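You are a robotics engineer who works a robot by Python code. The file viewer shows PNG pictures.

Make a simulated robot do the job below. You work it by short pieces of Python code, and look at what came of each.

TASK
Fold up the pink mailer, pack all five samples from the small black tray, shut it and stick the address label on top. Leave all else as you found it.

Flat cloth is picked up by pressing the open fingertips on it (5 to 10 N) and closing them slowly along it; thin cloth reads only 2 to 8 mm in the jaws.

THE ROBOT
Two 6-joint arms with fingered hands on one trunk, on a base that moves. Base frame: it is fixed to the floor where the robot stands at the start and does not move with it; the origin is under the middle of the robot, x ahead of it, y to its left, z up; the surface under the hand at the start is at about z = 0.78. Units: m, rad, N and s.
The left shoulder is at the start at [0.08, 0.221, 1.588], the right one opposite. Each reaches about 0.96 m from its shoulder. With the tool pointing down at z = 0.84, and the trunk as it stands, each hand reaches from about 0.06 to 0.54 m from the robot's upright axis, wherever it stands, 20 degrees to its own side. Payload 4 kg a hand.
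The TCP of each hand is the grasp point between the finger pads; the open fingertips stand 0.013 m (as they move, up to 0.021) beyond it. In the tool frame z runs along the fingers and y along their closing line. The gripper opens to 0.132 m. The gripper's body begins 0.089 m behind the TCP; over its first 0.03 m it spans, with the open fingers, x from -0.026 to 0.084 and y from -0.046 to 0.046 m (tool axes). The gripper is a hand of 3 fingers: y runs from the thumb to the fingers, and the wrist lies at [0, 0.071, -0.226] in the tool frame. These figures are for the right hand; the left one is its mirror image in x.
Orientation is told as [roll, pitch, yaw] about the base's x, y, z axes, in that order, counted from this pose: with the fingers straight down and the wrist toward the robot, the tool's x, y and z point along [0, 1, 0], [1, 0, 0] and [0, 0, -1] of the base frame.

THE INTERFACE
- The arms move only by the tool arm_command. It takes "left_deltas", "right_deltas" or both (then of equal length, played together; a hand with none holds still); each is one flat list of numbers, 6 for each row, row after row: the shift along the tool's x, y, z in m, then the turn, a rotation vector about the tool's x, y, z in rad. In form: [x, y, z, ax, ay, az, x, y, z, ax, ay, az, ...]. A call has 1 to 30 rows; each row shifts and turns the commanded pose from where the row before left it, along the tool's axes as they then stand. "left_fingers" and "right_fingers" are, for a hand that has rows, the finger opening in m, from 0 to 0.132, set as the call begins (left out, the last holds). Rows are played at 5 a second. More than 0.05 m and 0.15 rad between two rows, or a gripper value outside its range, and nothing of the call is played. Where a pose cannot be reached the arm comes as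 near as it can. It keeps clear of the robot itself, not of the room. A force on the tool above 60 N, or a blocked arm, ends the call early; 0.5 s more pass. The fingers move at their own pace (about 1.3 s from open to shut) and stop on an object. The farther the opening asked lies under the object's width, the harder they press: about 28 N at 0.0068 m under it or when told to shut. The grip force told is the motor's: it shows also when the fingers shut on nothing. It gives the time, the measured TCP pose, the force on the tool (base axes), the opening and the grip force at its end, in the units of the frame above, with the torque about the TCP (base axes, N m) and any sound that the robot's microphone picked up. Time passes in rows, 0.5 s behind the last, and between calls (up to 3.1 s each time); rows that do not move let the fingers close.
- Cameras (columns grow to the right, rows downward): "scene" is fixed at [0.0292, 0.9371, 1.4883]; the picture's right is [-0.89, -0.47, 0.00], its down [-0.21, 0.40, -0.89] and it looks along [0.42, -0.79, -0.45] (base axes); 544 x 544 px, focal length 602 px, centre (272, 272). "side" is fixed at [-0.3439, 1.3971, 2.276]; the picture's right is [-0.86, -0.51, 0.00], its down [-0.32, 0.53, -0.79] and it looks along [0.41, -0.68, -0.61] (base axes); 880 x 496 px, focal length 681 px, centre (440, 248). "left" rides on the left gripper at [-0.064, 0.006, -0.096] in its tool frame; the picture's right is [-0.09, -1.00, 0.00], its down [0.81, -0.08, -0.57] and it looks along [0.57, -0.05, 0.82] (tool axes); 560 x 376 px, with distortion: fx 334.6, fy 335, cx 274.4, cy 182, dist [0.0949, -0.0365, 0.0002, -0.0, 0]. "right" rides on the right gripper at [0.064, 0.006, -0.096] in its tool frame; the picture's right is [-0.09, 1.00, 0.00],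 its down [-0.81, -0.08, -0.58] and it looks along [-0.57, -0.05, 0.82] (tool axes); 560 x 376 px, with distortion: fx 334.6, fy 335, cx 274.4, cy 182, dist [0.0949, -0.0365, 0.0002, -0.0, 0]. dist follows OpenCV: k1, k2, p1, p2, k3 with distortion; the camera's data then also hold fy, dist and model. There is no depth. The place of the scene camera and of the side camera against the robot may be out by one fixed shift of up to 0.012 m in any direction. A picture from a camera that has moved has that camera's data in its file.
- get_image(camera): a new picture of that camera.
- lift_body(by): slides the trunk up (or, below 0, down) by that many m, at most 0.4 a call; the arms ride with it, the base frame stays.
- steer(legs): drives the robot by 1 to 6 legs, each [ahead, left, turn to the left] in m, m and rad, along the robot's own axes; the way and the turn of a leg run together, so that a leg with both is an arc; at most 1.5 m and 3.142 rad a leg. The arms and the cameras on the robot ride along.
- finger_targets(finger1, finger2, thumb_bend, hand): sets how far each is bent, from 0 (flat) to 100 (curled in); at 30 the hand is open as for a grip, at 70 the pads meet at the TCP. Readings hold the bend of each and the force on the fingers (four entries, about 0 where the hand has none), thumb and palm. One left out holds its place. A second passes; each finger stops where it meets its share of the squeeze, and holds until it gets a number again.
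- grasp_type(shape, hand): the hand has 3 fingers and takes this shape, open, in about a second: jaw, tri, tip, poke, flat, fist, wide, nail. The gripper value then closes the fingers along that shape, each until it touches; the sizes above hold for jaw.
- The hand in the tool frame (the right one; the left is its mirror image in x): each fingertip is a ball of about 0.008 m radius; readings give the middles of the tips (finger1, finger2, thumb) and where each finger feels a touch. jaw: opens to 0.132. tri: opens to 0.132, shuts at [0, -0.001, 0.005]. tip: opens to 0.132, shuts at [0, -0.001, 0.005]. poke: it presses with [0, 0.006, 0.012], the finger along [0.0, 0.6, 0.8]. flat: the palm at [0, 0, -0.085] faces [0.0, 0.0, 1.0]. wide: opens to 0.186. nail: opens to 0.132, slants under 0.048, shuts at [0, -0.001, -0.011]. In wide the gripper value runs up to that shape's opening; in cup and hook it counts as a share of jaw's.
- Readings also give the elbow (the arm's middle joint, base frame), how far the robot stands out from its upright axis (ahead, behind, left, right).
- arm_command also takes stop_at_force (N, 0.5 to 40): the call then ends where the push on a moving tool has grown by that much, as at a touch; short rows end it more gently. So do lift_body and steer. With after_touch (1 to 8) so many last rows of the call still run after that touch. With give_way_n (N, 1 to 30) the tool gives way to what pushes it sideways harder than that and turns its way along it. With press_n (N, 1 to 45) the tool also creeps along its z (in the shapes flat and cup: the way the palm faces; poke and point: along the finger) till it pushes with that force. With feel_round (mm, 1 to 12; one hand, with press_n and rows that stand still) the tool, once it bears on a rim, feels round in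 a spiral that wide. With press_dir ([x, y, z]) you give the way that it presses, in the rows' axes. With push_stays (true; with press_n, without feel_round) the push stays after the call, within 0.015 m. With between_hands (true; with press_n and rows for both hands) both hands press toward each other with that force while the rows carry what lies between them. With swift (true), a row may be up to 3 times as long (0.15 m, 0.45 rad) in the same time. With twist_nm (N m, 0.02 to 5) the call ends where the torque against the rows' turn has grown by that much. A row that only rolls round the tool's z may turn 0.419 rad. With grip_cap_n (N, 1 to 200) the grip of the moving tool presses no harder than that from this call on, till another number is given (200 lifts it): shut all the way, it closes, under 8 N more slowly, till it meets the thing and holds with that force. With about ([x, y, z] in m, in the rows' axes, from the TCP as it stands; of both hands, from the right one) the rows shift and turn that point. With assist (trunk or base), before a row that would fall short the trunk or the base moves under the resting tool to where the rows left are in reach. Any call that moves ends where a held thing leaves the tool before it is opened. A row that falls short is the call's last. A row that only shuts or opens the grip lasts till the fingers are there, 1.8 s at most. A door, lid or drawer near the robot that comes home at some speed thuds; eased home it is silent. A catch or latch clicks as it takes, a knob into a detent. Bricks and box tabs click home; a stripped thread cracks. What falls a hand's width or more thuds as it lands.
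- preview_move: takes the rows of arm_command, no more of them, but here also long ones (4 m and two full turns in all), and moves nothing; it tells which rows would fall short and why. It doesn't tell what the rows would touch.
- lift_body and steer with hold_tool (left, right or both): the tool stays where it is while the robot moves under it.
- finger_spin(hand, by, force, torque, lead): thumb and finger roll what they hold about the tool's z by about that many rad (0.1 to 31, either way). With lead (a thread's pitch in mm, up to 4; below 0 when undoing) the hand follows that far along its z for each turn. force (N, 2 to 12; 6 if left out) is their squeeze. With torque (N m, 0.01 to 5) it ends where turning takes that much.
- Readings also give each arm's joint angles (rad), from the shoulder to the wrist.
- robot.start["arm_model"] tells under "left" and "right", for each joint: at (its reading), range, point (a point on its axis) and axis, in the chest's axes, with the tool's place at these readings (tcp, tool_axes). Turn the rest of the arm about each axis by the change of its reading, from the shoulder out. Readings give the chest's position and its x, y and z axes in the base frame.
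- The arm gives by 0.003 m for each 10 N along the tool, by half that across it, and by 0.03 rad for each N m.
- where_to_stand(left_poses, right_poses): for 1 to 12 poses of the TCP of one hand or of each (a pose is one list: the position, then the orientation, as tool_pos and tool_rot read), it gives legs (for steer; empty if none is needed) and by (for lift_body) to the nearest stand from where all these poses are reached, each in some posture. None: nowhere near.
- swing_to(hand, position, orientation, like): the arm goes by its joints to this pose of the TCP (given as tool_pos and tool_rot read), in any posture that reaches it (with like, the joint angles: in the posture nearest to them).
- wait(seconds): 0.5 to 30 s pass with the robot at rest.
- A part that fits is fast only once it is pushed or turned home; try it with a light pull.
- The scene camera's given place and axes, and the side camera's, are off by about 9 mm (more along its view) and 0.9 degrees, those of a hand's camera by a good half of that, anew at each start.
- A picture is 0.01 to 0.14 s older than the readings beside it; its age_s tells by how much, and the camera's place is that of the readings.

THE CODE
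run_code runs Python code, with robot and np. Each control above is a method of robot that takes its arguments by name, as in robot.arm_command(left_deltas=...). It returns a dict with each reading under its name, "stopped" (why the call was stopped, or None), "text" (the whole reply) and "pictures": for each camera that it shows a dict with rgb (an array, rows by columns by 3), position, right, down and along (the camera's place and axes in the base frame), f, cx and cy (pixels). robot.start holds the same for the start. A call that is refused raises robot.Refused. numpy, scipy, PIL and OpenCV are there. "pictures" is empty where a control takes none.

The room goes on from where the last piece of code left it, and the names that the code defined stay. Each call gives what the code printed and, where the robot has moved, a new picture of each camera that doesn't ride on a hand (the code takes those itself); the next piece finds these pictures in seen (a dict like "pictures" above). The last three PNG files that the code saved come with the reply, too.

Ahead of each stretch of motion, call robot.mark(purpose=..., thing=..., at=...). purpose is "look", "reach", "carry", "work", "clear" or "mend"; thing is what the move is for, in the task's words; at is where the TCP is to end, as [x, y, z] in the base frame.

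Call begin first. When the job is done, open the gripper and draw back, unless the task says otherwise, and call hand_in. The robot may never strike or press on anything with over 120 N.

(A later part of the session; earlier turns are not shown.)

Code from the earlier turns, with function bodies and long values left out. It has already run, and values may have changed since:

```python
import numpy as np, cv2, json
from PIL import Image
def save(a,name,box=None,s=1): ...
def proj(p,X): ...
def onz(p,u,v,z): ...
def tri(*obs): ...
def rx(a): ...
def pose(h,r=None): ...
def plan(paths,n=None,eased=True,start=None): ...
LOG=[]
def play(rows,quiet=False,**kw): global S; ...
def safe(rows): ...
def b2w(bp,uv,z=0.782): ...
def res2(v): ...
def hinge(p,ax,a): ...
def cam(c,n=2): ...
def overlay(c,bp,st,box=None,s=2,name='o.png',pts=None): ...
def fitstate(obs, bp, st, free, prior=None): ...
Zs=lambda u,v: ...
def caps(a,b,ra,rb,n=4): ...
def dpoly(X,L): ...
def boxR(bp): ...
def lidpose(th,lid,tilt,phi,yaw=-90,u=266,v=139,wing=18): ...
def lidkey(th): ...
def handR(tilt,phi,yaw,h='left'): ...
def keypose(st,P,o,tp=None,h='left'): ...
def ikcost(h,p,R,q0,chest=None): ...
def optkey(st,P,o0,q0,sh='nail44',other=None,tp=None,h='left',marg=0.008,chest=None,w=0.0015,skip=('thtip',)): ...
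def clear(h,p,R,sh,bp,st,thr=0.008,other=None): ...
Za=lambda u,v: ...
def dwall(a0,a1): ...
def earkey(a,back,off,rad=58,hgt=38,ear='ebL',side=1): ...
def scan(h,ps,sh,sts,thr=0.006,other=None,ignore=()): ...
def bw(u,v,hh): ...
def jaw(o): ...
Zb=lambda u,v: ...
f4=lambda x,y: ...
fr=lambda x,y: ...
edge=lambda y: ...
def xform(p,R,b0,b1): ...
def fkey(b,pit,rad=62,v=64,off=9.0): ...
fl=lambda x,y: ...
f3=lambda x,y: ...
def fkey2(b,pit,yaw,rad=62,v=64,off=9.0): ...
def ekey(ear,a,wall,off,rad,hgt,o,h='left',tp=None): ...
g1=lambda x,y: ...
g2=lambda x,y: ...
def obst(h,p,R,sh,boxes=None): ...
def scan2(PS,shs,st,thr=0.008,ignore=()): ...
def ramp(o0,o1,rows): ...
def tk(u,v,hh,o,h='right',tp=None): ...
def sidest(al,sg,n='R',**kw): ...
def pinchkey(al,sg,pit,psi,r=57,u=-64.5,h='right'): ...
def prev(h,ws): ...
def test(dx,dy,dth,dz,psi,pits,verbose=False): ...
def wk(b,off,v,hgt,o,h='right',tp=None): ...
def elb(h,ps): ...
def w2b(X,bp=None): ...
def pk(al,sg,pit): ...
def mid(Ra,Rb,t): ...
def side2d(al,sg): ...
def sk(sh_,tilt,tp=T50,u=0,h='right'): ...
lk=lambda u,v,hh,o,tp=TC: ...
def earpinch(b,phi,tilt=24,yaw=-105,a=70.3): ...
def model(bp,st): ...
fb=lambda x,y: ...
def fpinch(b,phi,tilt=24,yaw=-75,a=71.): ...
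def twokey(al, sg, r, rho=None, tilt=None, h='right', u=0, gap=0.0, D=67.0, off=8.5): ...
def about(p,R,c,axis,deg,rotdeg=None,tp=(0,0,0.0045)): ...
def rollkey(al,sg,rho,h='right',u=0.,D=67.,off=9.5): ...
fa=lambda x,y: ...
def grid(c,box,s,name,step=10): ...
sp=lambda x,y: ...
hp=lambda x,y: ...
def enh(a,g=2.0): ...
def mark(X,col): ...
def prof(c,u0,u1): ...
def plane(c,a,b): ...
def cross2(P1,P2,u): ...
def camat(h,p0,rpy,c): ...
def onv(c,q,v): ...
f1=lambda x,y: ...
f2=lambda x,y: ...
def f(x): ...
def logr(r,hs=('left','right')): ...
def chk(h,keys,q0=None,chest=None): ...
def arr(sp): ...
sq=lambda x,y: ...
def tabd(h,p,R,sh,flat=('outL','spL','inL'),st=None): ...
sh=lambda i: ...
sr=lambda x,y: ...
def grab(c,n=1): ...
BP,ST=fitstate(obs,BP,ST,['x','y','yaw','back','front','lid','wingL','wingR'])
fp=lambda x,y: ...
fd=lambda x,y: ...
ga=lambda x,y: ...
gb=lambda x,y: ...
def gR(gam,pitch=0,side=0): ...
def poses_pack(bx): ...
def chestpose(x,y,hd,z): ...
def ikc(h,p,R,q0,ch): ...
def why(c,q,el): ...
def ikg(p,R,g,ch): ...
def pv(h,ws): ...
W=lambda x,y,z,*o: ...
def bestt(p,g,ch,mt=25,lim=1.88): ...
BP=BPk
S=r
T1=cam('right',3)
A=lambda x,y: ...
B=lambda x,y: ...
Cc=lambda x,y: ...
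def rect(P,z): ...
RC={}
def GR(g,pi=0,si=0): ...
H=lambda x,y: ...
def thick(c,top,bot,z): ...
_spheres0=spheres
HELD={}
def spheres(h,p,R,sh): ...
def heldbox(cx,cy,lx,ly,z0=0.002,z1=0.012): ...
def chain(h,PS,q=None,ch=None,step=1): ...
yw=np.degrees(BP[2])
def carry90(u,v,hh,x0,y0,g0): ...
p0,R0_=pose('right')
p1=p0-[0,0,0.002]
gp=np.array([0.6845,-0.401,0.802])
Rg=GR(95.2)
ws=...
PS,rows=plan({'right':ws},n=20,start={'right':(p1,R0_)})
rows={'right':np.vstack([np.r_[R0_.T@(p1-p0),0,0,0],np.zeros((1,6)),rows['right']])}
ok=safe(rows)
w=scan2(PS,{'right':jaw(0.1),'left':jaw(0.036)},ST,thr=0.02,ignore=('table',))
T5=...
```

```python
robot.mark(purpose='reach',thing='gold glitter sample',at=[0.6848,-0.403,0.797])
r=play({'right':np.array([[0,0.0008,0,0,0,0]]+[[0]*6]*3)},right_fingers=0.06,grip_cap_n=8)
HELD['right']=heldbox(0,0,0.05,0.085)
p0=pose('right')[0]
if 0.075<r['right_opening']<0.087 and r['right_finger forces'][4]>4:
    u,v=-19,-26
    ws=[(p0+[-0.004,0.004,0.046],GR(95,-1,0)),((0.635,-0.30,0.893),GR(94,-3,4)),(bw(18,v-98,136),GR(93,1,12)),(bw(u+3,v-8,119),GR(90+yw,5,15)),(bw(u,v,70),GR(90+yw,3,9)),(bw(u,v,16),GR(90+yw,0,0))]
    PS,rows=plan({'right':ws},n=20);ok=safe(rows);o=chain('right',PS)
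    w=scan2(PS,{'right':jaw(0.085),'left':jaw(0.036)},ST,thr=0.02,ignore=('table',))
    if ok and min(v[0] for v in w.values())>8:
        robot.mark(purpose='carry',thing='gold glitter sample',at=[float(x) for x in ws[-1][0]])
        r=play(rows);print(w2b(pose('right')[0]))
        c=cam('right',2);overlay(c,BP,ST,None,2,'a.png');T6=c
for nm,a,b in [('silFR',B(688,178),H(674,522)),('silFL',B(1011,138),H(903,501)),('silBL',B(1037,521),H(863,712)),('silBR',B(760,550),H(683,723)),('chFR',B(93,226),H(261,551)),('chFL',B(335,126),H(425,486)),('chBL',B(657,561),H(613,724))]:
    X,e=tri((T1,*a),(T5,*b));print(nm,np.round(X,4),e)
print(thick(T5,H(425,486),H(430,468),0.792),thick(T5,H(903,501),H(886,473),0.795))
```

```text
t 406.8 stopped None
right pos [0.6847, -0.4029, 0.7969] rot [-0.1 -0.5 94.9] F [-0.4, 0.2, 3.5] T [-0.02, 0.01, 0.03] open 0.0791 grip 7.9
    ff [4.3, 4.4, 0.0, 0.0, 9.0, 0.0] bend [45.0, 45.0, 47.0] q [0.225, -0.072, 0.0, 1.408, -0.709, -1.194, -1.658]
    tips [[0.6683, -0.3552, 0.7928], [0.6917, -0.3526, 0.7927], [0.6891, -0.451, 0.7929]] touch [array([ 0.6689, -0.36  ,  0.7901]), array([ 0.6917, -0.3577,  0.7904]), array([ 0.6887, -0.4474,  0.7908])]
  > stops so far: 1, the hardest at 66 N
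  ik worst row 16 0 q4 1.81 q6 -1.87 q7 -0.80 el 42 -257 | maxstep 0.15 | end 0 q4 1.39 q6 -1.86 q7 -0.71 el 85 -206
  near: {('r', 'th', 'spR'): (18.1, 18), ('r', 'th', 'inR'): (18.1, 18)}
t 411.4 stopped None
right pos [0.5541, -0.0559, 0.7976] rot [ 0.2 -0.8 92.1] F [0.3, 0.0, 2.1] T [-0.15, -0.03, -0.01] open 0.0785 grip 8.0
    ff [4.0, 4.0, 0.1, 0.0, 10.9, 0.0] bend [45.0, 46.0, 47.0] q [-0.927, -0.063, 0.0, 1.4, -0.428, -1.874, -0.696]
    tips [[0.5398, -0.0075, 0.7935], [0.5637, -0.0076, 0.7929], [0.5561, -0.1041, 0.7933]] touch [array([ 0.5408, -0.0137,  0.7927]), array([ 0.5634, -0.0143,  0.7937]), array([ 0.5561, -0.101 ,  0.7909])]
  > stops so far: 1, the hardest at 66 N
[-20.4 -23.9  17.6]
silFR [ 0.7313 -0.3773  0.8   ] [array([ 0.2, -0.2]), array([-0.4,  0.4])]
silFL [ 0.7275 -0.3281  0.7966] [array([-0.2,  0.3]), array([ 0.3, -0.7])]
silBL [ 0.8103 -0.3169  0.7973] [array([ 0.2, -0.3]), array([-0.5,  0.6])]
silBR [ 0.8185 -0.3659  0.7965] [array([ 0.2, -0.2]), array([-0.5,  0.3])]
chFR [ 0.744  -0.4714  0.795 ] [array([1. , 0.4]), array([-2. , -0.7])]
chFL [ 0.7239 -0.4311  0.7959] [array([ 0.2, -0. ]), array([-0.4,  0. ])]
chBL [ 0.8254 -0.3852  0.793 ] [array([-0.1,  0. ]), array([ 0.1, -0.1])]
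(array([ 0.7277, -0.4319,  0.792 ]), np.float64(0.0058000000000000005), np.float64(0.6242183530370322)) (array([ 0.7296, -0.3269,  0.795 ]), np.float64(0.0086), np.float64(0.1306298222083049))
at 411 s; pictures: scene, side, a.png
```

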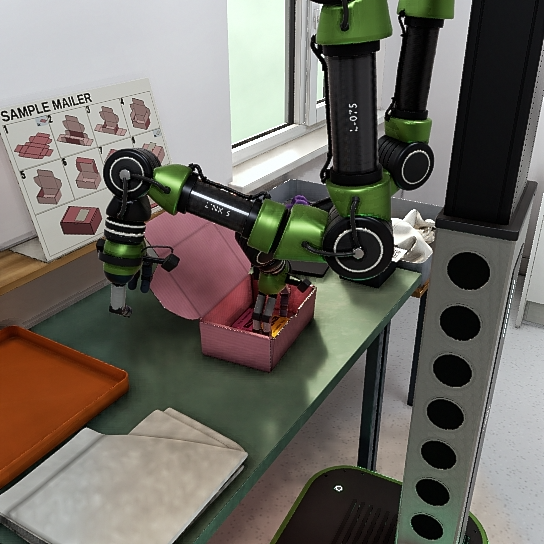

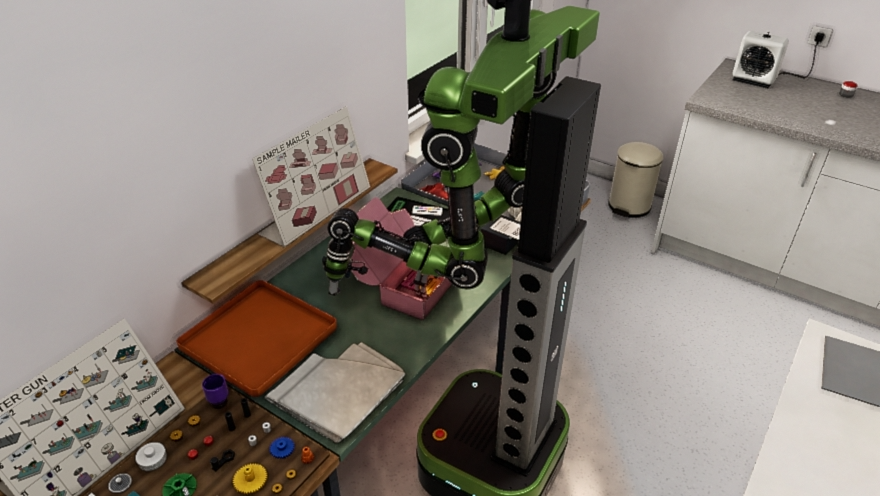

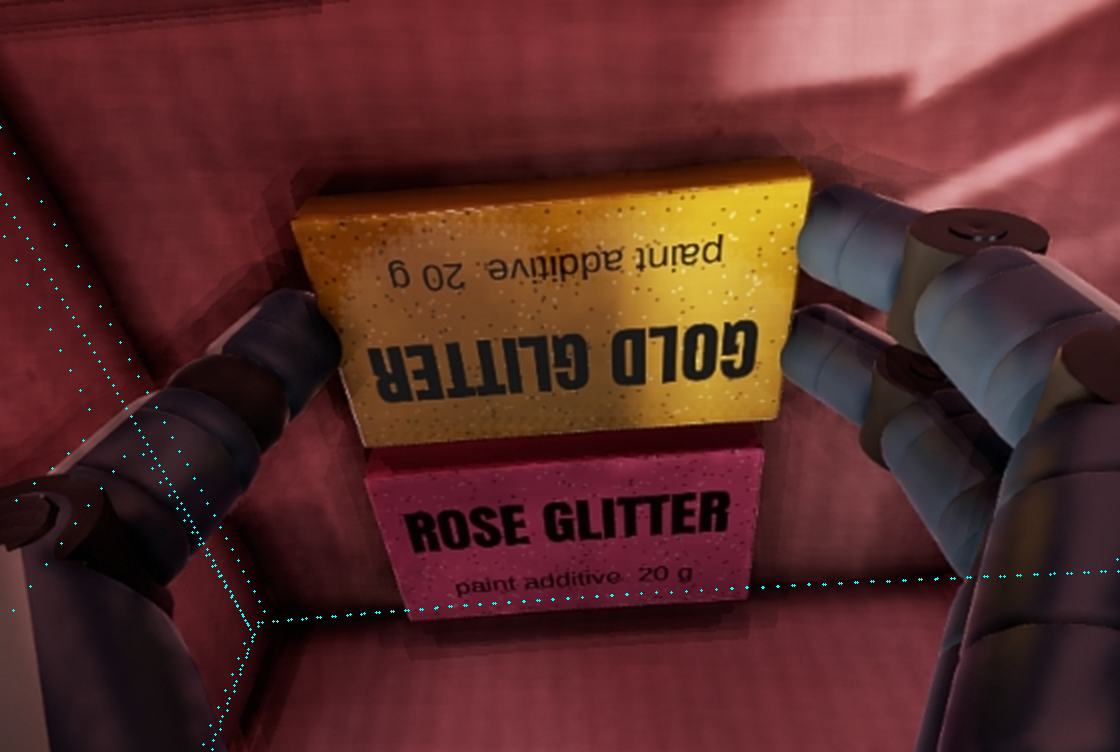

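```python
for i,r_ in enumerate(LOG):
    for h in('left','right'):
        if h+'_touch' not in r_: continue
        tp=r_[h+'_fingertips'];tc=r_[h+'_touch'];sh=r_[h+'_shape']
        for j in range(3):
            if tc[j] is None or len(np.shape(tc[j]))==0 or len(tc[j])<3: continue
            d=(np.array(tc[j])-np.array(tp[j]))*1000
            if (np.linalg.norm(d)<14 and d[2]>5) or sh=='nail': print(i,r_['t'],h[0],sh,'open',r_[h+'_opening'],'j',j,'tip',np.round(np.array(tp[j])*1000),'d',np.round(d,1),'F',r_[h+'_finger forces'][[0,1,4][j]],'z',round((pose(h,r_)[0]+pose(h,r_)[1]@np.array(tc[j]))[2],4))
```

```text
11.5] F 1.0 z 0.9438
22 50.7 r jaw open 0.085 j 0 tip [12. 52.  5.] d [3.7 1.3 9. ] F 14.8 z 0.7836
22 50.7 r jaw open 0.085 j 2 tip [ -0. -52.   4.] d [ 4.7 -4.6 10.2] F 11.4 z 0.7834
23 52.8 l nail open 0.0435 j 2 tip [  0. -32. -12.] d [-6.3  3.8  2.7] F 0.5 z 0.9559
23 52.8 r jaw open 0.0853 j 0 tip [12. 52.  5.] d [4.4 1.9 8.8] F 15.0 z 0.7839
23 52.8 r jaw open 0.0853 j 2 tip [ -0. -52.   4.] d [ 5.2 -4.8  8.8] F 11.8 z 0.7841
24 56.2 l nail open 0.0424 j 0 tip [-12.  33. -11.] d [  2.6  20.5 -46.7] F 26.0 z 0.9628
24 56.2 l nail open 0.0424 j 1 tip [13. 27. -9.] d [-9.2 23.  -8.4] F 7.2 z 0.9316
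24 56.2 r jaw open 0.0809 j 0 tip [12. 46.  5.] d [4.3 1.8 9.2] F 1.9 z 0.7831
24 56.2 r jaw open 0.0809 j 2 tip [ -0. -51.   4.] d [ 4.8 -4.9  8.9] F 0.7 z 0.7841
25 57.7 l nail open 0.0445 j 0 tip [-13.  29. -11.] d [  7.9  19.  -52.9] F 16.6 z 0.9603
25 57.7 l nail open 0.0445 j 1 tip [ 11.  30. -12.] d [-6.2 21.8 -7.4] F 17.7 z 0.9324
25 57.7 l nail open 0.0445 j 2 tip [  0. -32. -12.] d [-7.5 -0.1  1.2] F 4.7 z 0.8674
25 57.7 r jaw open 0.0846 j 0 tip [12. 48.  5.] d [4.2 2.  9.2] F 14.7 z 0.7829
25 57.7 r jaw open 0.0846 j 2 tip [ -0. -50.   5.] d [ 5.7 -5.7  9.5] F 8.4 z 0.7816
26 59.4 l nail open 0.0449 j 0 tip [-12.  31. -11.] d [  7.8  17.  -52.4] F 5.6 z 0.9724
26 59.4 l nail open 0.0449 j 1 tip [ 12.  30. -10.] d [ -7.   20.5 -10.5] F 4.1 z 0.9443
26 59.4 l nail open 0.0449 j 2 tip [  0. -33. -11.] d [-7.1  1.1  3. ] F 4.1 z 0.8781
26 59.4 r jaw open 0.0862 j 0 tip [12. 58.  5.] d [3.7 3.5 8. ] F 5.7 z 0.7838
26 59.4 r jaw open 0.0862 j 2 tip [ -0. -53.   3.] d [ 5.2 -5.5  8.8] F 12.7 z 0.7841
27 61.3 r jaw open 0.0848 j 0 tip [12. 49.  4.] d [4.1 2.4 9.8] F 10.5 z 0.7835
27 61.3 r jaw open 0.0848 j 2 tip [ -1. -53.   4.] d [ 5.7 -4.7  8.8] F 9.1 z 0.7838
28 63.4 r jaw open 0.0842 j 0 tip [12. 49.  4.] d [ 4.5  2.6 10.2] F 11.7 z 0.7831
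28 63.4 r jaw open 0.0842 j 2 tip [ -0. -51.   4.] d [ 5.1 -5.5  8.3] F 8.9 z 0.7845
29 69.3 r jaw open 0.0831 j 0 tip [12. 51.  5.] d [3.5 0.8 8.8] F 10.0 z 0.7838
29 69.3 r jaw open 0.0831 j 2 tip [ -0. -51.   4.] d [ 5.4 -5.6  7.8] F 10.1 z 0.7845
30 72.1 r jaw open 0.0872 j 0 tip [12. 55.  5.] d [3.3 2.6 7. ] F 7.5 z 0.7848
30 72.1 r jaw open 0.0872 j 2 tip [  0. -52.   4.] d [ 4.7 -5.5  9.1] F 11.5 z 0.7844
31 76.0 r jaw open 0.0851 j 0 tip [12. 51.  4.] d [3.5 3.6 9.7] F 10.7 z 0.7828
31 76.0 r jaw open 0.0851 j 2 tip [  1. -53.   4.] d [ 4.  -5.1  8.8] F 10.1 z 0.7834
32 77.9 r jaw open 0.0862 j 0 tip [12. 51.  4.] d [3.4 2.7 9.5] F 12.2 z 0.7833
32 77.9 r jaw open 0.0862 j 2 tip [ -1. -52.   4.] d [ 5.7 -5.9  8.7] F 9.6 z 0.7833
34 89.5 r jaw open 0.1318 j 0 tip [12. 75.  4.] d [-0.1 -0.3  6.2] F 1.8 z 0.7844
34 89.5 r jaw open 0.1318 j 1 tip [-12.  74.   4.] d [0.5 0.1 7. ] F 2.1 z 0.7835
34 89.5 r jaw open 0.1318 j 2 tip [ -0. -76.   3.] d [-0.1 -0.4  8.7] F 2.2 z 0.7834
35 92.1 r jaw open 0.1318 j 0 tip [13. 74.  6.] d [-0.5  0.2  6.8] F 1.3 z 0.7825
35 92.1 r jaw open 0.1318 j 1 tip [-12.  73.   6.] d [0.3 0.2 5.8] F 3.0 z 0.7829
35 92.1 r jaw open 0.1318 j 2 tip [  0. -75.   4.] d [-0.1 -0.4  7.7] F 1.7 z 0.7832
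36 94.0 r jaw open 0.131 j 0 tip [13. 74.  6.] d [-1.   0.   5.1] F 1.6 z 0.7839
36 94.0 r jaw open 0.131 j 1 tip [-13.  74.   5.] d [ 0.3 -0.6  5.8] F 1.9 z 0.7833
36 94.0 r jaw open 0.131 j 2 tip [  0. -75.   4.] d [-0.5  0.2  7.5] F 2.6 z 0.7831
39 102.0 r jaw open 0.1315 j 0 tip [11. 75.  5.] d [0.6 2.7 5.9] F 6.8 z 0.7834
39 102.0 r jaw open 0.1315 j 1 tip [-12.  75.   5.] d [1.  2.5 6.5] F 7.5 z 0.7829
39 102.0 r jaw open 0.1315 j 2 tip [ -0. -76.   4.] d [0.1 0.1 6.4] F 10.9 z 0.7837
40 108.4 l jaw open 0.0486 j 2 tip [ -0. -33.   4.] d [-2.9 -3.9 10.4] F 7.4 z 0.819
40 108.4 r jaw open 0.1319 j 0 tip [12. 75.  5.] d [0.8 0.8 5.3] F 6.8 z 0.7838
40 108.4 r jaw open 0.1319 j 1 tip [-12.  74.   5.] d [1.2 2.7 6.2] F 6.8 z 0.7832
40 108.4 r jaw open 0.1319 j 2 tip [  0. -75.   3.] d [-0.4 -0.2  6.3] F 10.2 z 0.784
41 111.8 l jaw open 0.049 j 2 tip [  0. -35.   5.] d [-1.7 -2.9  9.2] F 8.2 z 0.8182
41 111.8 r jaw open 0.1319 j 0 tip [12. 75.  5.] d [0.  2.  5.4] F 7.8 z 0.7838
41 111.8 r jaw open 0.1319 j 2 tip [  0. -75.   3.] d [-0.3 -0.3  7.4] F 11.4 z 0.783
42 113.6 l jaw open 0.0475 j 2 tip [ -0. -35.   6.] d [-5.1 -2.4  9.4] F 9.0 z 0.8149
42 113.6 r jaw open 0.1306 j 1 tip [-11.  73.   5.] d [0.4 2.  5.8] F 3.2 z 0.7837
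42 113.6 r jaw open 0.1306 j 2 tip [  0. -75.   3.] d [-0.6 -0.5  7.1] F 12.3 z 0.7828
43 117.4 r jaw open 0.1317 j 0 tip [13. 74.  5.] d [-0.8  2.1  5.6] F 10.6 z 0.7835
43 117.4 r jaw open 0.1317 j 1 tip [-12.  74.   5.] d [1.6 0.3 5.7] F 3.7 z 0.7833
43 117.4 r jaw open 0.1317 j 2 tip [  0. -75.   3.] d [-0.6  0.   7.4] F 11.1 z 0.7825
44 122.9 l jaw open 0.0833 j 2 tip [  0. -51.   4.] d [-4.9 -4.6  9. ] F 0.9 z 0.8147
44 122.9 r jaw open 0.1319 j 0 tip [13. 74.  5.] d [-0.8  2.3  5. ] F 10.1 z 0.7839
44 122.9 r jaw open 0.1319 j 1 tip [-12.  74.   5.] d [1.7 0.3 5.8] F 4.6 z 0.7829
44 122.9 r jaw open 0.1319 j 2 tip [  0. -75.   3.] d [ 0.  -0.5  6.9] F 11.5 z 0.783
45 125.1 r jaw open 0.1319 j 0 tip [13. 74.  5.] d [-0.9  3.9  6.5] F 10.7 z 0.7823
45 125.1 r jaw open 0.1319 j 1 tip [-12.  74.   5.] d [ 1.4 -0.1  5.3] F 3.7 z 0.7833
45 125.1 r jaw open 0.1319 j 2 tip [  0. -75.   3.] d [-0.5 -1.   6.8] F 11.8 z 0.783
49 137.4 r jaw open 0.0842 j 2 tip [ -0. -50.   3.] d [-3.9 -5.9  8.8] F 0.9 z 0.8192
51 144.7 r jaw open 0.0823 j 2 tip [ -0. -51.   4.] d [ 5.7 -0.6  7.4] F 0.6 z 0.8164
53 151.2 r jaw open 0.0501 j 2 tip [  0. -35.   3.] d [-5.6 -2.  10.5] F 3.4 z 0.8284
55 155.2 l jaw open 0.0 j 0 tip [-13.   4.   5.] d [ 3.5 -1.4  5.1] F 23.0 z 0.7853
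56 158.7 l jaw open 0.0 j 0 tip [-13.   4.   5.] d [ 3.3 -0.4  5.5] F 22.8 z 0.7855
57 161.9 l jaw open 0.0 j 0 tip [-13.   4.   5.] d [ 3.6 -1.1  6.1] F 23.0 z 0.7846
58 164.3 l jaw open 0.0 j 0 tip [-13.   4.   5.] d [ 3.  -1.1  5.6] F 23.1 z 0.7849
61 175.7 l jaw open 0.0 j 0 tip [-13.   4.   5.] d [ 2.4 -1.1  6.1] F 22.5 z 0.7845
61 175.7 r jaw open 0.0528 j 2 tip [ -0. -37.   5.] d [-5.7 -0.7  6.6] F 4.0 z 0.8276
63 186.3 l jaw open 0.0 j 0 tip [-12.   5.   3.] d [ 2.2 -2.1  6.7] F 21.9 z 0.7849
63 186.3 r fingers open 0.0765 j 2 tip [ -0. -14.  -1.] d [-5.3  0.   9.2] F 17.2 z 0.8667
69 213.3 r jaw open 0.0498 j 0 tip [12. 33.  5.] d [2.4 0.  8.6] F 1.1 z 0.8871
69 213.3 r jaw open 0.0498 j 1 tip [-12.  34.   6.] d [3.4 0.7 8.7] F 1.1 z 0.8875
70 214.9 r jaw open 0.0498 j 0 tip [12. 34.  6.] d [0.2 0.5 9.2] F 1.4 z 0.8871
71 218.8 r jaw open 0.0489 j 0 tip [12. 33.  5.] d [ 0.6 -0.1 10.2] F 1.2 z 0.8854
72 222.3 r jaw open 0.05 j 0 tip [12. 32.  5.] d [-1.   1.5  9. ] F 1.2 z 0.8868
73 224.7 r jaw open 0.0497 j 0 tip [12. 33.  6.] d [ 2.4 -0.7  8.9] F 1.1 z 0.8857
94 274.2 l jaw open 0.0003 j 1 tip [12. 11.  6.] d [-3.5 -0.1  6.8] F 24.4 z 0.8629
105 298.9 r jaw open 0.0 j 1 tip [-12.  -4.  -0.] d [-0.6 -1.1  5.2] F 29.4 z 0.7884
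106 302.0 r jaw open 0.0 j 1 tip [-12.  -4.  -0.] d [-1.3 -0.9  5.8] F 31.0 z 0.7874
107 303.7 r jaw open 0.0 j 1 tip [-12.  -4.  -0.] d [-1.   0.4  5.4] F 30.7 z 0.7881
108 309.6 r jaw open 0.0 j 1 tip [-12.  -4.  -0.] d [-1.4 -0.6  5.4] F 31.1 z 0.7878
109 311.7 r jaw open 0.0 j 1 tip [-12.  -4.  -0.] d [-1.5 -0.5  5.3] F 31.2 z 0.7879
111 316.2 r jaw open 0.0 j 1 tip [-12.  -4.  -0.] d [-1.1 -0.5  5.4] F 30.8 z 0.788
112 316.9 r jaw open 0.0 j 1 tip [-12.  -4.  -0.] d [-1.4 -0.1  5.8] F 30.8 z 0.7876
116 329.8 r jaw open 0.0 j 1 tip [-12.  -4.  -1.] d [ 0.5 -1.3  5.3] F 30.6 z 0.7871
117 332.8 l jaw open 0.05 j 1 tip [12. 33.  6.] d [1.1 1.4 9.3] F 0.9 z 0.8859
118 335.3 l jaw open 0.05 j 0 tip [-12.  33.   5.] d [-0.1 -5.   6.1] F 0.9 z 0.8165
124 347.7 r jaw open 0.0 j 0 tip [11. 10.  7.] d [-1.3 -1.2  6.9] F 12.6 z 0.8604
124 347.7 r jaw open 0.0 j 1 tip [-12.  11.   8.] d [ 1.7 -1.2  8.3] F 6.0 z 0.8601
131 393.5 r jaw open 0.0973 j 2 tip [  1. -58.   4.] d [ 0.4 -4.9  9.3] F 1.1 z 0.784
135 405.6 r jaw open 0.0986 j 0 tip [12. 57.  5.] d [1.2 4.3 9.2] F 0.4 z 0.7829
at 411 s; pictures: none, as the robot has not moved
```

```python
for i,r_ in enumerate(LOG[:24]):
    for h in('left',):
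        if r_.get(h+'_shape')!='nail': continue
        tp=r_[h+'_fingertips'];tc=r_.get(h+'_touch');p_,R_=pose(h,r_)
        print(i,r_['t'],'open',r_[h+'_opening'],'bend',r_[h+'_bend'],'z',p_[2],'rot',np.round(np.degrees(r_[h+'_tool_rot'])),'tips',np.round(np.array(tp)*1000).tolist(),'F',r_[h+'_finger forces'])
        if tc: print('      d',[None if (t is None or len(t)<3) else np.round((np.array(t)-np.array(tp[j]))*1000,1).tolist() for j,t in enumerate(tc)])
save(enh(T5['rgb'],1.8),'a.png',(100,200,340,376),5)
```

```text
0 5.7 open 0.0284 bend [70.0, 70.0, 48.0] z 1.002 rot [  0.  -8. -23.] tips [[-13.0, 20.0, -14.0], [12.0, 20.0, -13.0], [0.0, -17.0, -16.0]] F [0.0, 0.0, 0.1, 0.0, 0.0, 0.0]
1 9.2 open 0.0437 bend [61.0, 61.0, 48.0] z 0.9198 rot [  0. -20. -90.] tips [[-12.0, 29.0, -11.0], [12.0, 29.0, -11.0], [-0.0, -30.0, -12.0]] F [0.1, 0.0, 0.0, 0.0, 0.0, 0.0]
2 12.7 open 0.0437 bend [61.0, 61.0, 48.0] z 0.8061 rot [  0. -20. -90.] tips [[-12.0, 29.0, -11.0], [12.0, 29.0, -11.0], [-0.0, -30.0, -12.0]] F [0.0, 0.1, 0.0, 0.0, 0.0, 0.0]
3 13.9 open 0.0437 bend [61.0, 61.0, 48.0] z 0.8062 rot [  0. -20. -90.] tips [[-12.0, 29.0, -11.0], [12.0, 29.0, -11.0], [-0.0, -30.0, -12.0]] F [0.1, 0.0, 0.0, 0.0, 0.0, 0.0]
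4 15.6 open 0.0437 bend [61.0, 61.0, 48.0] z 0.797 rot [ -0. -25. -90.] tips [[-12.0, 29.0, -11.0], [12.0, 29.0, -11.0], [-0.0, -30.0, -12.0]] F [0.1, 0.0, 0.0, 0.1, 0.0, 0.0]
5 16.5 open 0.0437 bend [61.0, 61.0, 48.0] z 0.7945 rot [ -0. -25. -90.] tips [[-12.0, 29.0, -11.0], [12.0, 29.0, -11.0], [-0.0, -30.0, -12.0]] F [0.0, 0.0, 0.0, 0.0, 0.1, 0.1]
6 17.6 open 0.0436 bend [61.0, 61.0, 48.0] z 0.7909 rot [ -0. -25. -90.] tips [[-12.0, 29.0, -11.0], [12.0, 29.0, -11.0], [0.0, -30.0, -13.0]] F [0.0, 0.0, 0.1, 0.1, 2.8, 0.1]
      d [None, None, [-1.0, 0.5, 10.4]]
7 19.0 open 0.0445 bend [61.0, 61.0, 48.0] z 0.793 rot [  0. -24. -90.] tips [[-12.0, 29.0, -11.0], [12.0, 29.0, -11.0], [-0.0, -33.0, -12.0]] F [0.0, 0.0, 0.0, 0.0, 5.7, 0.0]
      d [None, None, [-0.1, 2.1, 10.7]]
8 20.3 open 0.0461 bend [61.0, 61.0, 48.0] z 0.7938 rot [ -0. -24. -90.] tips [[-12.0, 29.0, -11.0], [12.0, 29.0, -11.0], [0.0, -33.0, -11.0]] F [0.1, 0.1, 0.0, 0.0, 7.1, 0.1]
      d [None, None, [0.6, 0.7, 7.3]]
9 22.5 open 0.0444 bend [61.0, 61.0, 48.0] z 0.8344 rot [ -0. -31. -90.] tips [[-12.0, 29.0, -11.0], [12.0, 29.0, -11.0], [0.0, -31.0, -12.0]] F [0.0, 0.0, 0.1, 0.0, 0.0, 0.1]
10 24.4 open 0.0445 bend [61.0, 61.0, 48.0] z 0.7953 rot [  0. -30. -90.] tips [[-12.0, 29.0, -11.0], [12.0, 29.0, -11.0], [0.0, -31.0, -12.0]] F [0.1, 0.0, 0.1, 0.0, 0.5, 0.0]
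      d [None, None, [-1.6, 0.7, 10.4]]
11 26.3 open 0.0446 bend [61.0, 61.0, 48.0] z 0.7948 rot [  0. -30. -90.] tips [[-12.0, 29.0, -11.0], [12.0, 29.0, -11.0], [-0.0, -33.0, -12.0]] F [0.2, 0.0, 0.0, 0.1, 7.1, 0.0]
      d [None, None, [-0.4, 2.2, 9.2]]
12 28.4 open 0.0442 bend [61.0, 61.0, 48.0] z 0.8063 rot [  0. -30. -90.] tips [[-12.0, 29.0, -11.0], [12.0, 29.0, -11.0], [-0.0, -33.0, -12.0]] F [0.0, 0.0, 0.1, 0.0, 4.0, 0.0]
      d [None, None, [1.7, 1.0, 11.5]]
13 30.6 open 0.0434 bend [61.0, 61.0, 48.0] z 0.835 rot [ -0. -30. -90.] tips [[-12.0, 29.0, -11.0], [12.0, 29.0, -11.0], [0.0, -31.0, -12.0]] F [0.0, 0.1, 0.0, 0.0, 0.0, 0.0]
14 31.4 open 0.0434 bend [61.0, 61.0, 48.0] z 0.8352 rot [ -0. -30. -90.] tips [[-12.0, 29.0, -11.0], [12.0, 29.0, -11.0], [0.0, -31.0, -12.0]] F [0.0, 0.0, 0.0, 0.0, 0.0, 0.0]
15 34.1 open 0.0434 bend [61.0, 61.0, 48.0] z 0.7907 rot [  0. -25. -90.] tips [[-12.0, 29.0, -11.0], [12.0, 29.0, -11.0], [0.0, -30.0, -12.0]] F [0.0, 0.0, 0.0, 0.0, 1.4, 0.1]
      d [None, None, [-0.9, 0.2, 9.9]]
16 36.6 open 0.0459 bend [61.0, 61.0, 48.0] z 0.794 rot [  0. -25. -90.] tips [[-12.0, 29.0, -11.0], [12.0, 29.0, -11.0], [0.0, -34.0, -11.0]] F [0.0, 0.0, 0.0, 0.2, 10.3, 0.0]
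      d [None, None, [0.3, 0.7, 8.4]]
17 39.1 open 0.0429 bend [61.0, 61.0, 48.0] z 0.8147 rot [  0. -32. -90.] tips [[-12.0, 29.0, -11.0], [12.0, 29.0, -11.0], [1.0, -31.0, -12.0]] F [0.0, 0.1, 0.1, 0.1, 8.4, 0.1]
      d [None, None, [-2.8, 0.7, 11.4]]
18 41.1 open 0.0431 bend [61.0, 61.0, 48.0] z 0.8385 rot [  0. -32. -90.] tips [[-12.0, 29.0, -11.0], [12.0, 29.0, -11.0], [1.0, -31.0, -12.0]] F [0.0, 0.0, 0.0, 0.0, 6.4, 0.1]
      d [None, None, [-3.5, -0.3, 11.2]]
19 42.8 open 0.044 bend [61.0, 61.0, 48.0] z 0.8008 rot [  0. -38. -90.] tips [[-12.0, 29.0, -11.0], [12.0, 29.0, -11.0], [0.0, -32.0, -12.0]] F [0.1, 0.1, 0.1, 0.0, 0.0, 0.0]
20 45.7 open 0.044 bend [61.0, 61.0, 48.0] z 0.8097 rot [  9. -50. -98.] tips [[-12.0, 29.0, -11.0], [12.0, 29.0, -11.0], [0.0, -32.0, -12.0]] F [0.0, 0.0, 0.0, 0.1, 0.8, 0.1]
      d [None, None, [-1.0, 8.3, -2.3]]
21 48.2 open 0.0439 bend [61.0, 61.0, 48.0] z 0.9636 rot [  36.  -69. -125.] tips [[-12.0, 29.0, -11.0], [12.0, 29.0, -11.0], [0.0, -32.0, -12.0]] F [0.1, 0.0, 0.0, 0.1, 1.9, 0.0]
      d [None, None, [-5.1, 6.0, 2.0]]
22 50.7 open 0.0435 bend [61.0, 61.0, 48.0] z 0.9742 rot [  45.  -73. -141.] tips [[-12.0, 29.0, -11.0], [12.0, 29.0, -11.0], [0.0, -32.0, -12.0]] F [0.0, 0.1, 0.2, 0.0, 1.0, 0.1]
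      d [None, None, [-5.1, 0.6, 11.5]]
23 52.8 open 0.0435 bend [61.0, 61.0, 48.0] z 0.9815 rot [  44.  -72. -135.] tips [[-12.0, 29.0, -11.0], [12.0, 29.0, -11.0], [0.0, -32.0, -12.0]] F [0.0, 0.0, 0.1, 0.0, 0.5, 0.0]
      d [None, None, [-6.3, 3.8, 2.7]]
at 411 s; pictures: a.png
```

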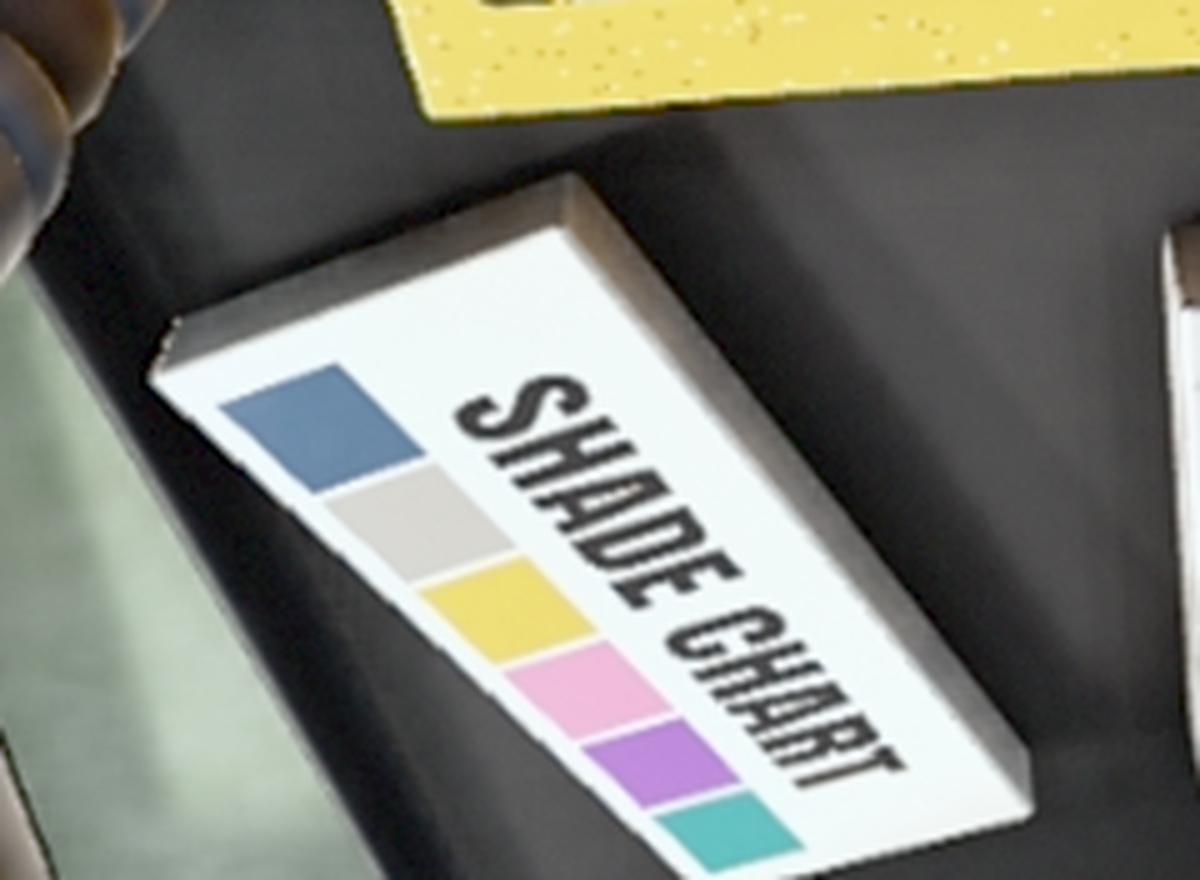

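```python
Z=lambda x,y:(100+x/5-.5,200+y/5-.5)
for z in(0.791,0.793):
    print(thick(T5,Z(562,228),Z(572,172),z),thick(T5,Z(1033,812),Z(1027,752),z),thick(T5,Z(150,378),Z(178,318),z))
print('silver',thick(T5,H(903,501),H(886,473),0.794),thick(T5,H(674,522),H(667,492),0.794))
RC['chart']=rect([B(93,226),B(335,126),B(657,561),B(446,636)],0.792)
for nm,p in [('rim outer',Z(20,260)),('rim outer',Z(385,875)),('rim inner',Z(270,600)),('rim inner',Z(450,870))]: print(nm,np.round(onz(T5,*p,0.793),4),np.round(onz(T5,*p,0.784),4))
print(np.round([onz(T5,*p,0.792) for p in (Z(150,378),Z(562,228),Z(1033,812),Z(680,880))],4))
```

```text
(array([ 0.7304, -0.4324,  0.791 ]), np.float64(0.007200000000000001), np.float64(0.29867483271239104)) (array([ 0.8297, -0.3848,  0.791 ]), np.float64(0.0073), np.float64(0.1455998908233334)) (array([ 0.7494, -0.4734,  0.791 ]), np.float64(0.0074), np.float64(0.17705035593399027))
(array([ 0.7283, -0.4319,  0.793 ]), np.float64(0.0071), np.float64(0.30045639869421736)) (array([ 0.8259, -0.3852,  0.793 ]), np.float64(0.0071), np.float64(0.14724486622990623)) (array([ 0.747 , -0.4721,  0.793 ]), np.float64(0.0073), np.float64(0.17650708645082488))
silver (array([ 0.7306, -0.3262,  0.794 ]), np.float64(0.008700000000000001), np.float64(0.14066011947339782)) (array([ 0.7377, -0.3755,  0.794 ]), np.float64(0.0095), np.float64(0.2624156265883548))
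[ 0.7864 -0.4292] e1 45.6 115.7 e2 110.9 25.2
rim outer [ 0.7311 -0.4795  0.793 ] [ 0.7404 -0.4858  0.784 ]
rim outer [ 0.8378 -0.4645  0.793 ] [ 0.8561 -0.4695  0.784 ]
rim inner [ 0.7819 -0.4678  0.793 ] [ 0.7955 -0.4731  0.784 ]
rim inner [ 0.8371 -0.4565  0.793 ] [ 0.8553 -0.4608  0.784 ]
[[ 0.7482 -0.4727  0.792 ]
 [ 0.7293 -0.4321  0.792 ]
 [ 0.8278 -0.385   0.792 ]
 [ 0.8427 -0.4287  0.792 ]]
at 411 s; pictures: none, as the robot has not moved
```

```python
HELD['right']=None
e1=np.array([np.cos(np.radians(25.3)),np.sin(np.radians(25.3)),0]);e2=np.array([-e1[1],e1[0],0])
gp=np.array([0.787,-0.429,0.802])+0.02*e1+0.0015*e2;Rg=GR(115.3)
ws=[(bw(-19,-24,68),GR(90+yw,3,9)),(bw(-15,-33,117),GR(90+yw,5,15)),(bw(20,-122,134),GR(93,1,12)),((0.645,-0.295,0.895),GR(99,-2,4)),((0.74,-0.395,0.872),GR(110,0,0)),(gp+[-0.004,0,0.04],Rg)]
PS,rows=plan({'right':ws},n=19)
rows={'right':np.vstack([np.zeros((2,6)),rows['right']])}
ok=safe(rows);o=chain('right',PS)
w=scan2(PS,{'right':jaw(0.1),'left':jaw(0.036)},ST,thr=0.02,ignore=('table',))
if ok and min([99]+[v[0] for v in w.values()])>8:
    robot.mark(purpose='reach',thing='shade chart sample',at=[float(gp[0]),float(gp[1]),0.798])
    r=play(rows,right_fingers=0.096)
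    c=cam('right',3);save(enh(c['rgb'],1.7),'a.png',None,2);T7=c
```

```text
ik worst row 14 0 q4 1.70 q6 -1.35 q7 -1.92 el 73 -218 | maxstep 0.18 | end 0 q4 1.25 q6 -1.05 q7 -2.04 el 176 -243
  near: {('r', 'th', 'inR'): (16.3, 2), ('r', 'th', 'spR'): (16.3, 2)}
t 417.1 stopped None
right pos [0.801, -0.4182, 0.8408] rot [ -0.2  -0.8 115.6] F [-0.2, 0.6, -0.7] T [-0.01, 0.01, -0.05] open 0.095 grip 0.1
    ff [0.0, 0.0, 0.1, 0.0, 0.0, 0.0] bend [41.0, 41.0, 41.0] q [0.236, 0.162, 0.0, 1.271, -0.602, -1.044, -2.042]
    tips [[0.7663, -0.3736, 0.837], [0.7879, -0.3632, 0.8365], [0.8252, -0.4693, 0.8359]] touch None
  > stops so far: 1, the hardest at 66 N
at 417 s; pictures: scene, side, a.png
```

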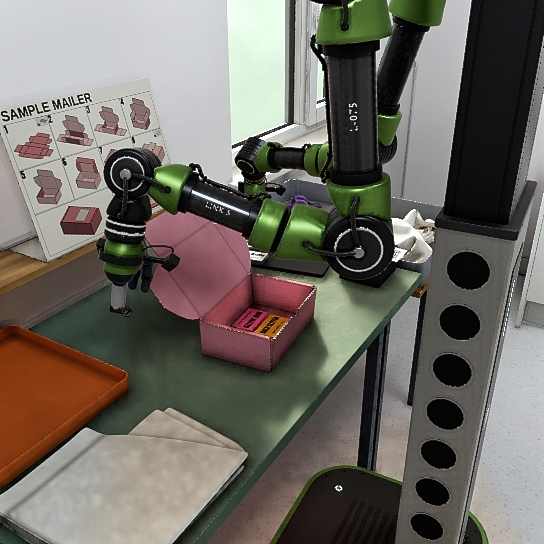

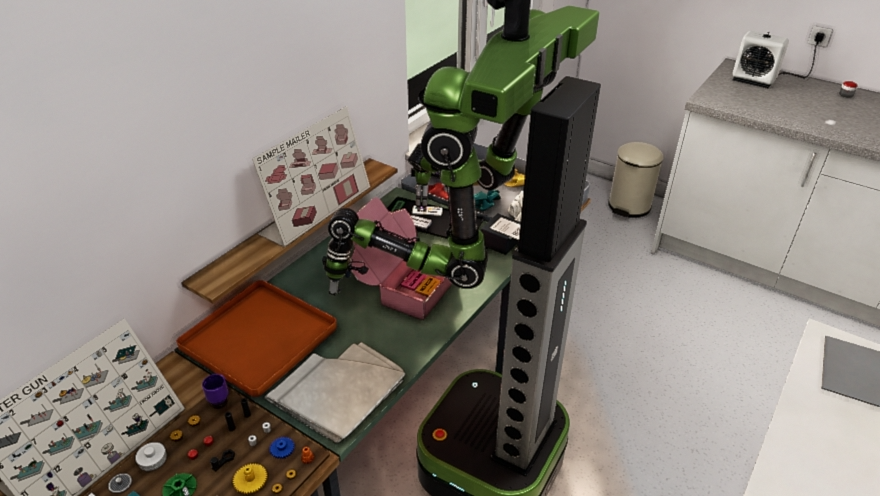

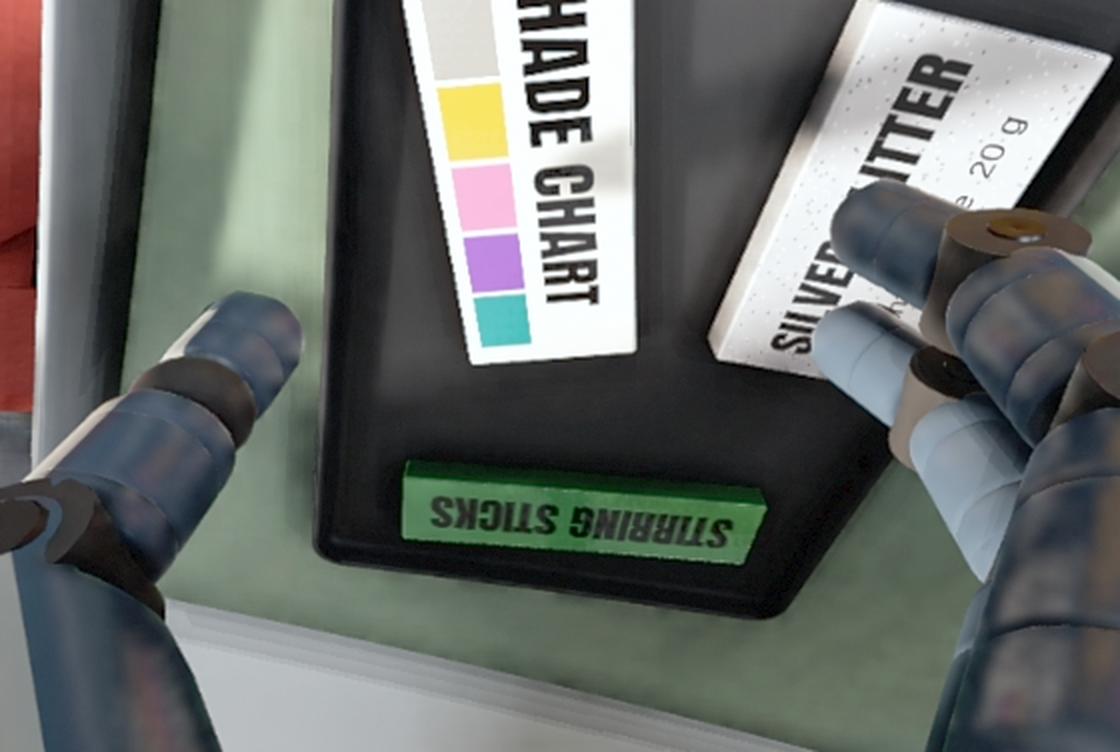

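```python
for nm,a,b in [('chBL',B(657,561),H(636,352)),('chBR',B(446,636),H(472,364)),('stFR',B(428,788),H(402,478)),('stFL',B(985,698),H(766,505)),('stBL',B(1008,787),H(744,563)),('stBR',B(468,872),H(403,538)),('stFRbot',B(428,755),H(408,461)),('silBR',B(760,550),H(717,359))]:
    X,e=tri((T1,*a),(T7,*b));print(nm,np.round(X,4),e)
print(thick(T7,H(402,478),H(408,461),0.793),thick(T7,H(766,505),H(760,488),0.793))
im=(np.clip((T7['rgb']/255.)**0.4,0,1)*255).astype(np.uint8)
def marks(c,im,pts,name,box,s):
    I=np.array(Image.fromarray(im).crop(box).resize((int((box[2]-box[0])*s),int((box[3]-box[1])*s)),Image.LANCZOS))
    for X in pts:
        u,v=(proj(c,X)+0.5-box[:2])*s;cv2.circle(I,(int(u),int(v)),2,(255,0,0),-1)
    Image.fromarray(I).save(name)
pts=[]
for t in [(0,-0.036),(0.012,0.035),(-0.012,0.035)]:
    c0=gp+Rg@np.r_[t,0];c0[2]=0.788
    pts+=[c0+0.008*np.array([np.cos(a),np.sin(a),0]) for a in np.linspace(0,6.28,20)]
marks(T7,im,pts,'a.png',(140,0,460,330),3.5)
```

```text
chBL [ 0.8301 -0.3846  0.7899] [array([0.6, 0.8]), array([-0.9, -1.9])]
chBR [ 0.8493 -0.4258  0.7906] [array([0.6, 0.5]), array([-0.8, -1.4])]
stFR [ 0.8982 -0.4338  0.7899] [array([0.7, 1. ]), array([-0.8, -2.2])]
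stFL [ 0.8684 -0.3213  0.7916] [array([0.4, 1. ]), array([-0.5, -1.9])]
stBL [ 0.8938 -0.3154  0.7936] [array([0.3, 0.9]), array([-0.4, -1.7])]
stBR [ 0.9191 -0.4271  0.7952] [array([0.4, 0.8]), array([-0.3, -1.6])]
stFRbot [ 0.8953 -0.4338  0.7844] [array([1. , 1.3]), array([-1.2, -2.9])]
silBR [ 0.8216 -0.3654  0.7952] [array([0.6, 0.9]), array([-0.9, -2.1])]
(array([ 0.8967, -0.4331,  0.793 ]), np.float64(0.0077), np.float64(0.9272369423463264)) (array([ 0.8686, -0.3213,  0.793 ]), np.float64(0.0073), np.float64(0.27142765424575493))
at 417 s; pictures: a.png
```

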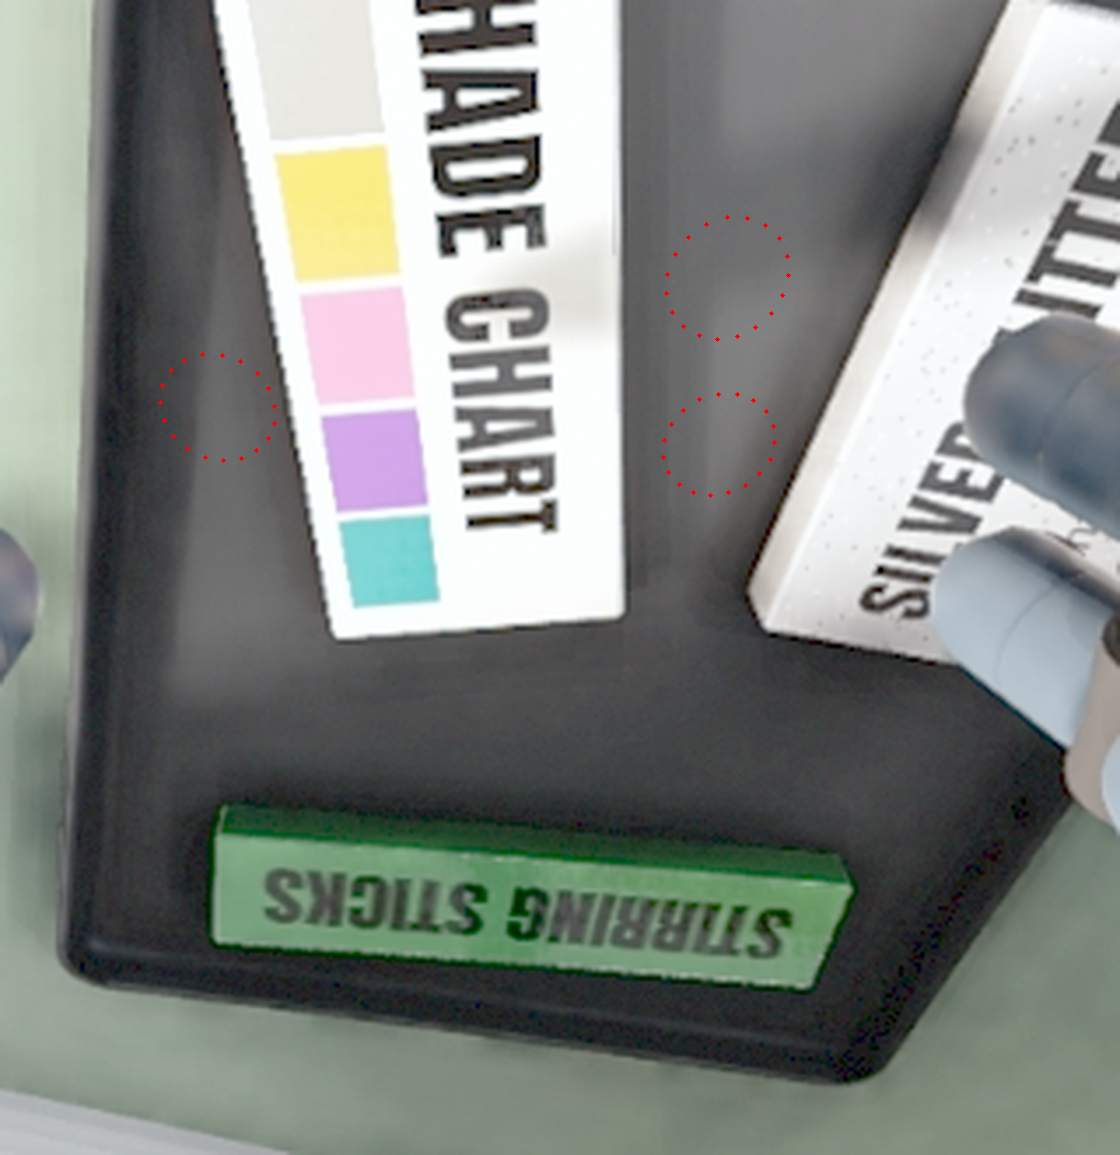

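```python
gp=gp-0.001*e2;Rg=gR(115.3)@rx(-1.0)
PS,rows=plan({'right':[(gp+[0,0,0.001],Rg)]},n=5)
r=play(rows,right_fingers=0.055,quiet=True)
r=play({'right':np.array([[0,0,0.003,0,0,0]]*3)},stop_at_force=2.5)
print(r['right_fingertips'],r.get('right_touch'))
c=cam('right',2);save(enh(c['rgb'],1.5),'a.png',None,2);T8=c
```

```text
t 419.9 stopped stopped in row 3 (right hand): the force on the tool changed by as much as was asked; the commanded pose now lies on the row's line, as far along as the tool got
right pos [0.8054, -0.4203, 0.7996] rot [  0.2  -0.9 115.2] F [-0.2, 0.0, 1.7] T [-0.03, -0.03, -0.04] open 0.0539 grip 0.1
    ff [0.0, 0.0, 0.0, 0.0, 1.5, 0.0] bend [53.0, 53.0, 54.0] q [0.232, 0.223, 0.0, 1.061, -0.667, -0.934, -1.93]
    tips [[0.7789, -0.3937, 0.7954], [0.8011, -0.3836, 0.7955], [0.8208, -0.4527, 0.795]] touch [None, None, array([ 0.823 , -0.4546,  0.7836])]
  > stops so far: 1, the hardest at 66 N
  > stopped in row 3 (right hand): the force on the tool changed by as much as was asked; the commanded pose now lies on the row's line, as far along as the tool got
[[0.0126, 0.0353, 0.0048], [-0.0117, 0.035, 0.0046], [-0.0002, -0.0359, 0.0041]] [None, None, [-0.0014, -0.0388, 0.0154]]
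at 420 s; pictures: scene, side, a.png
```

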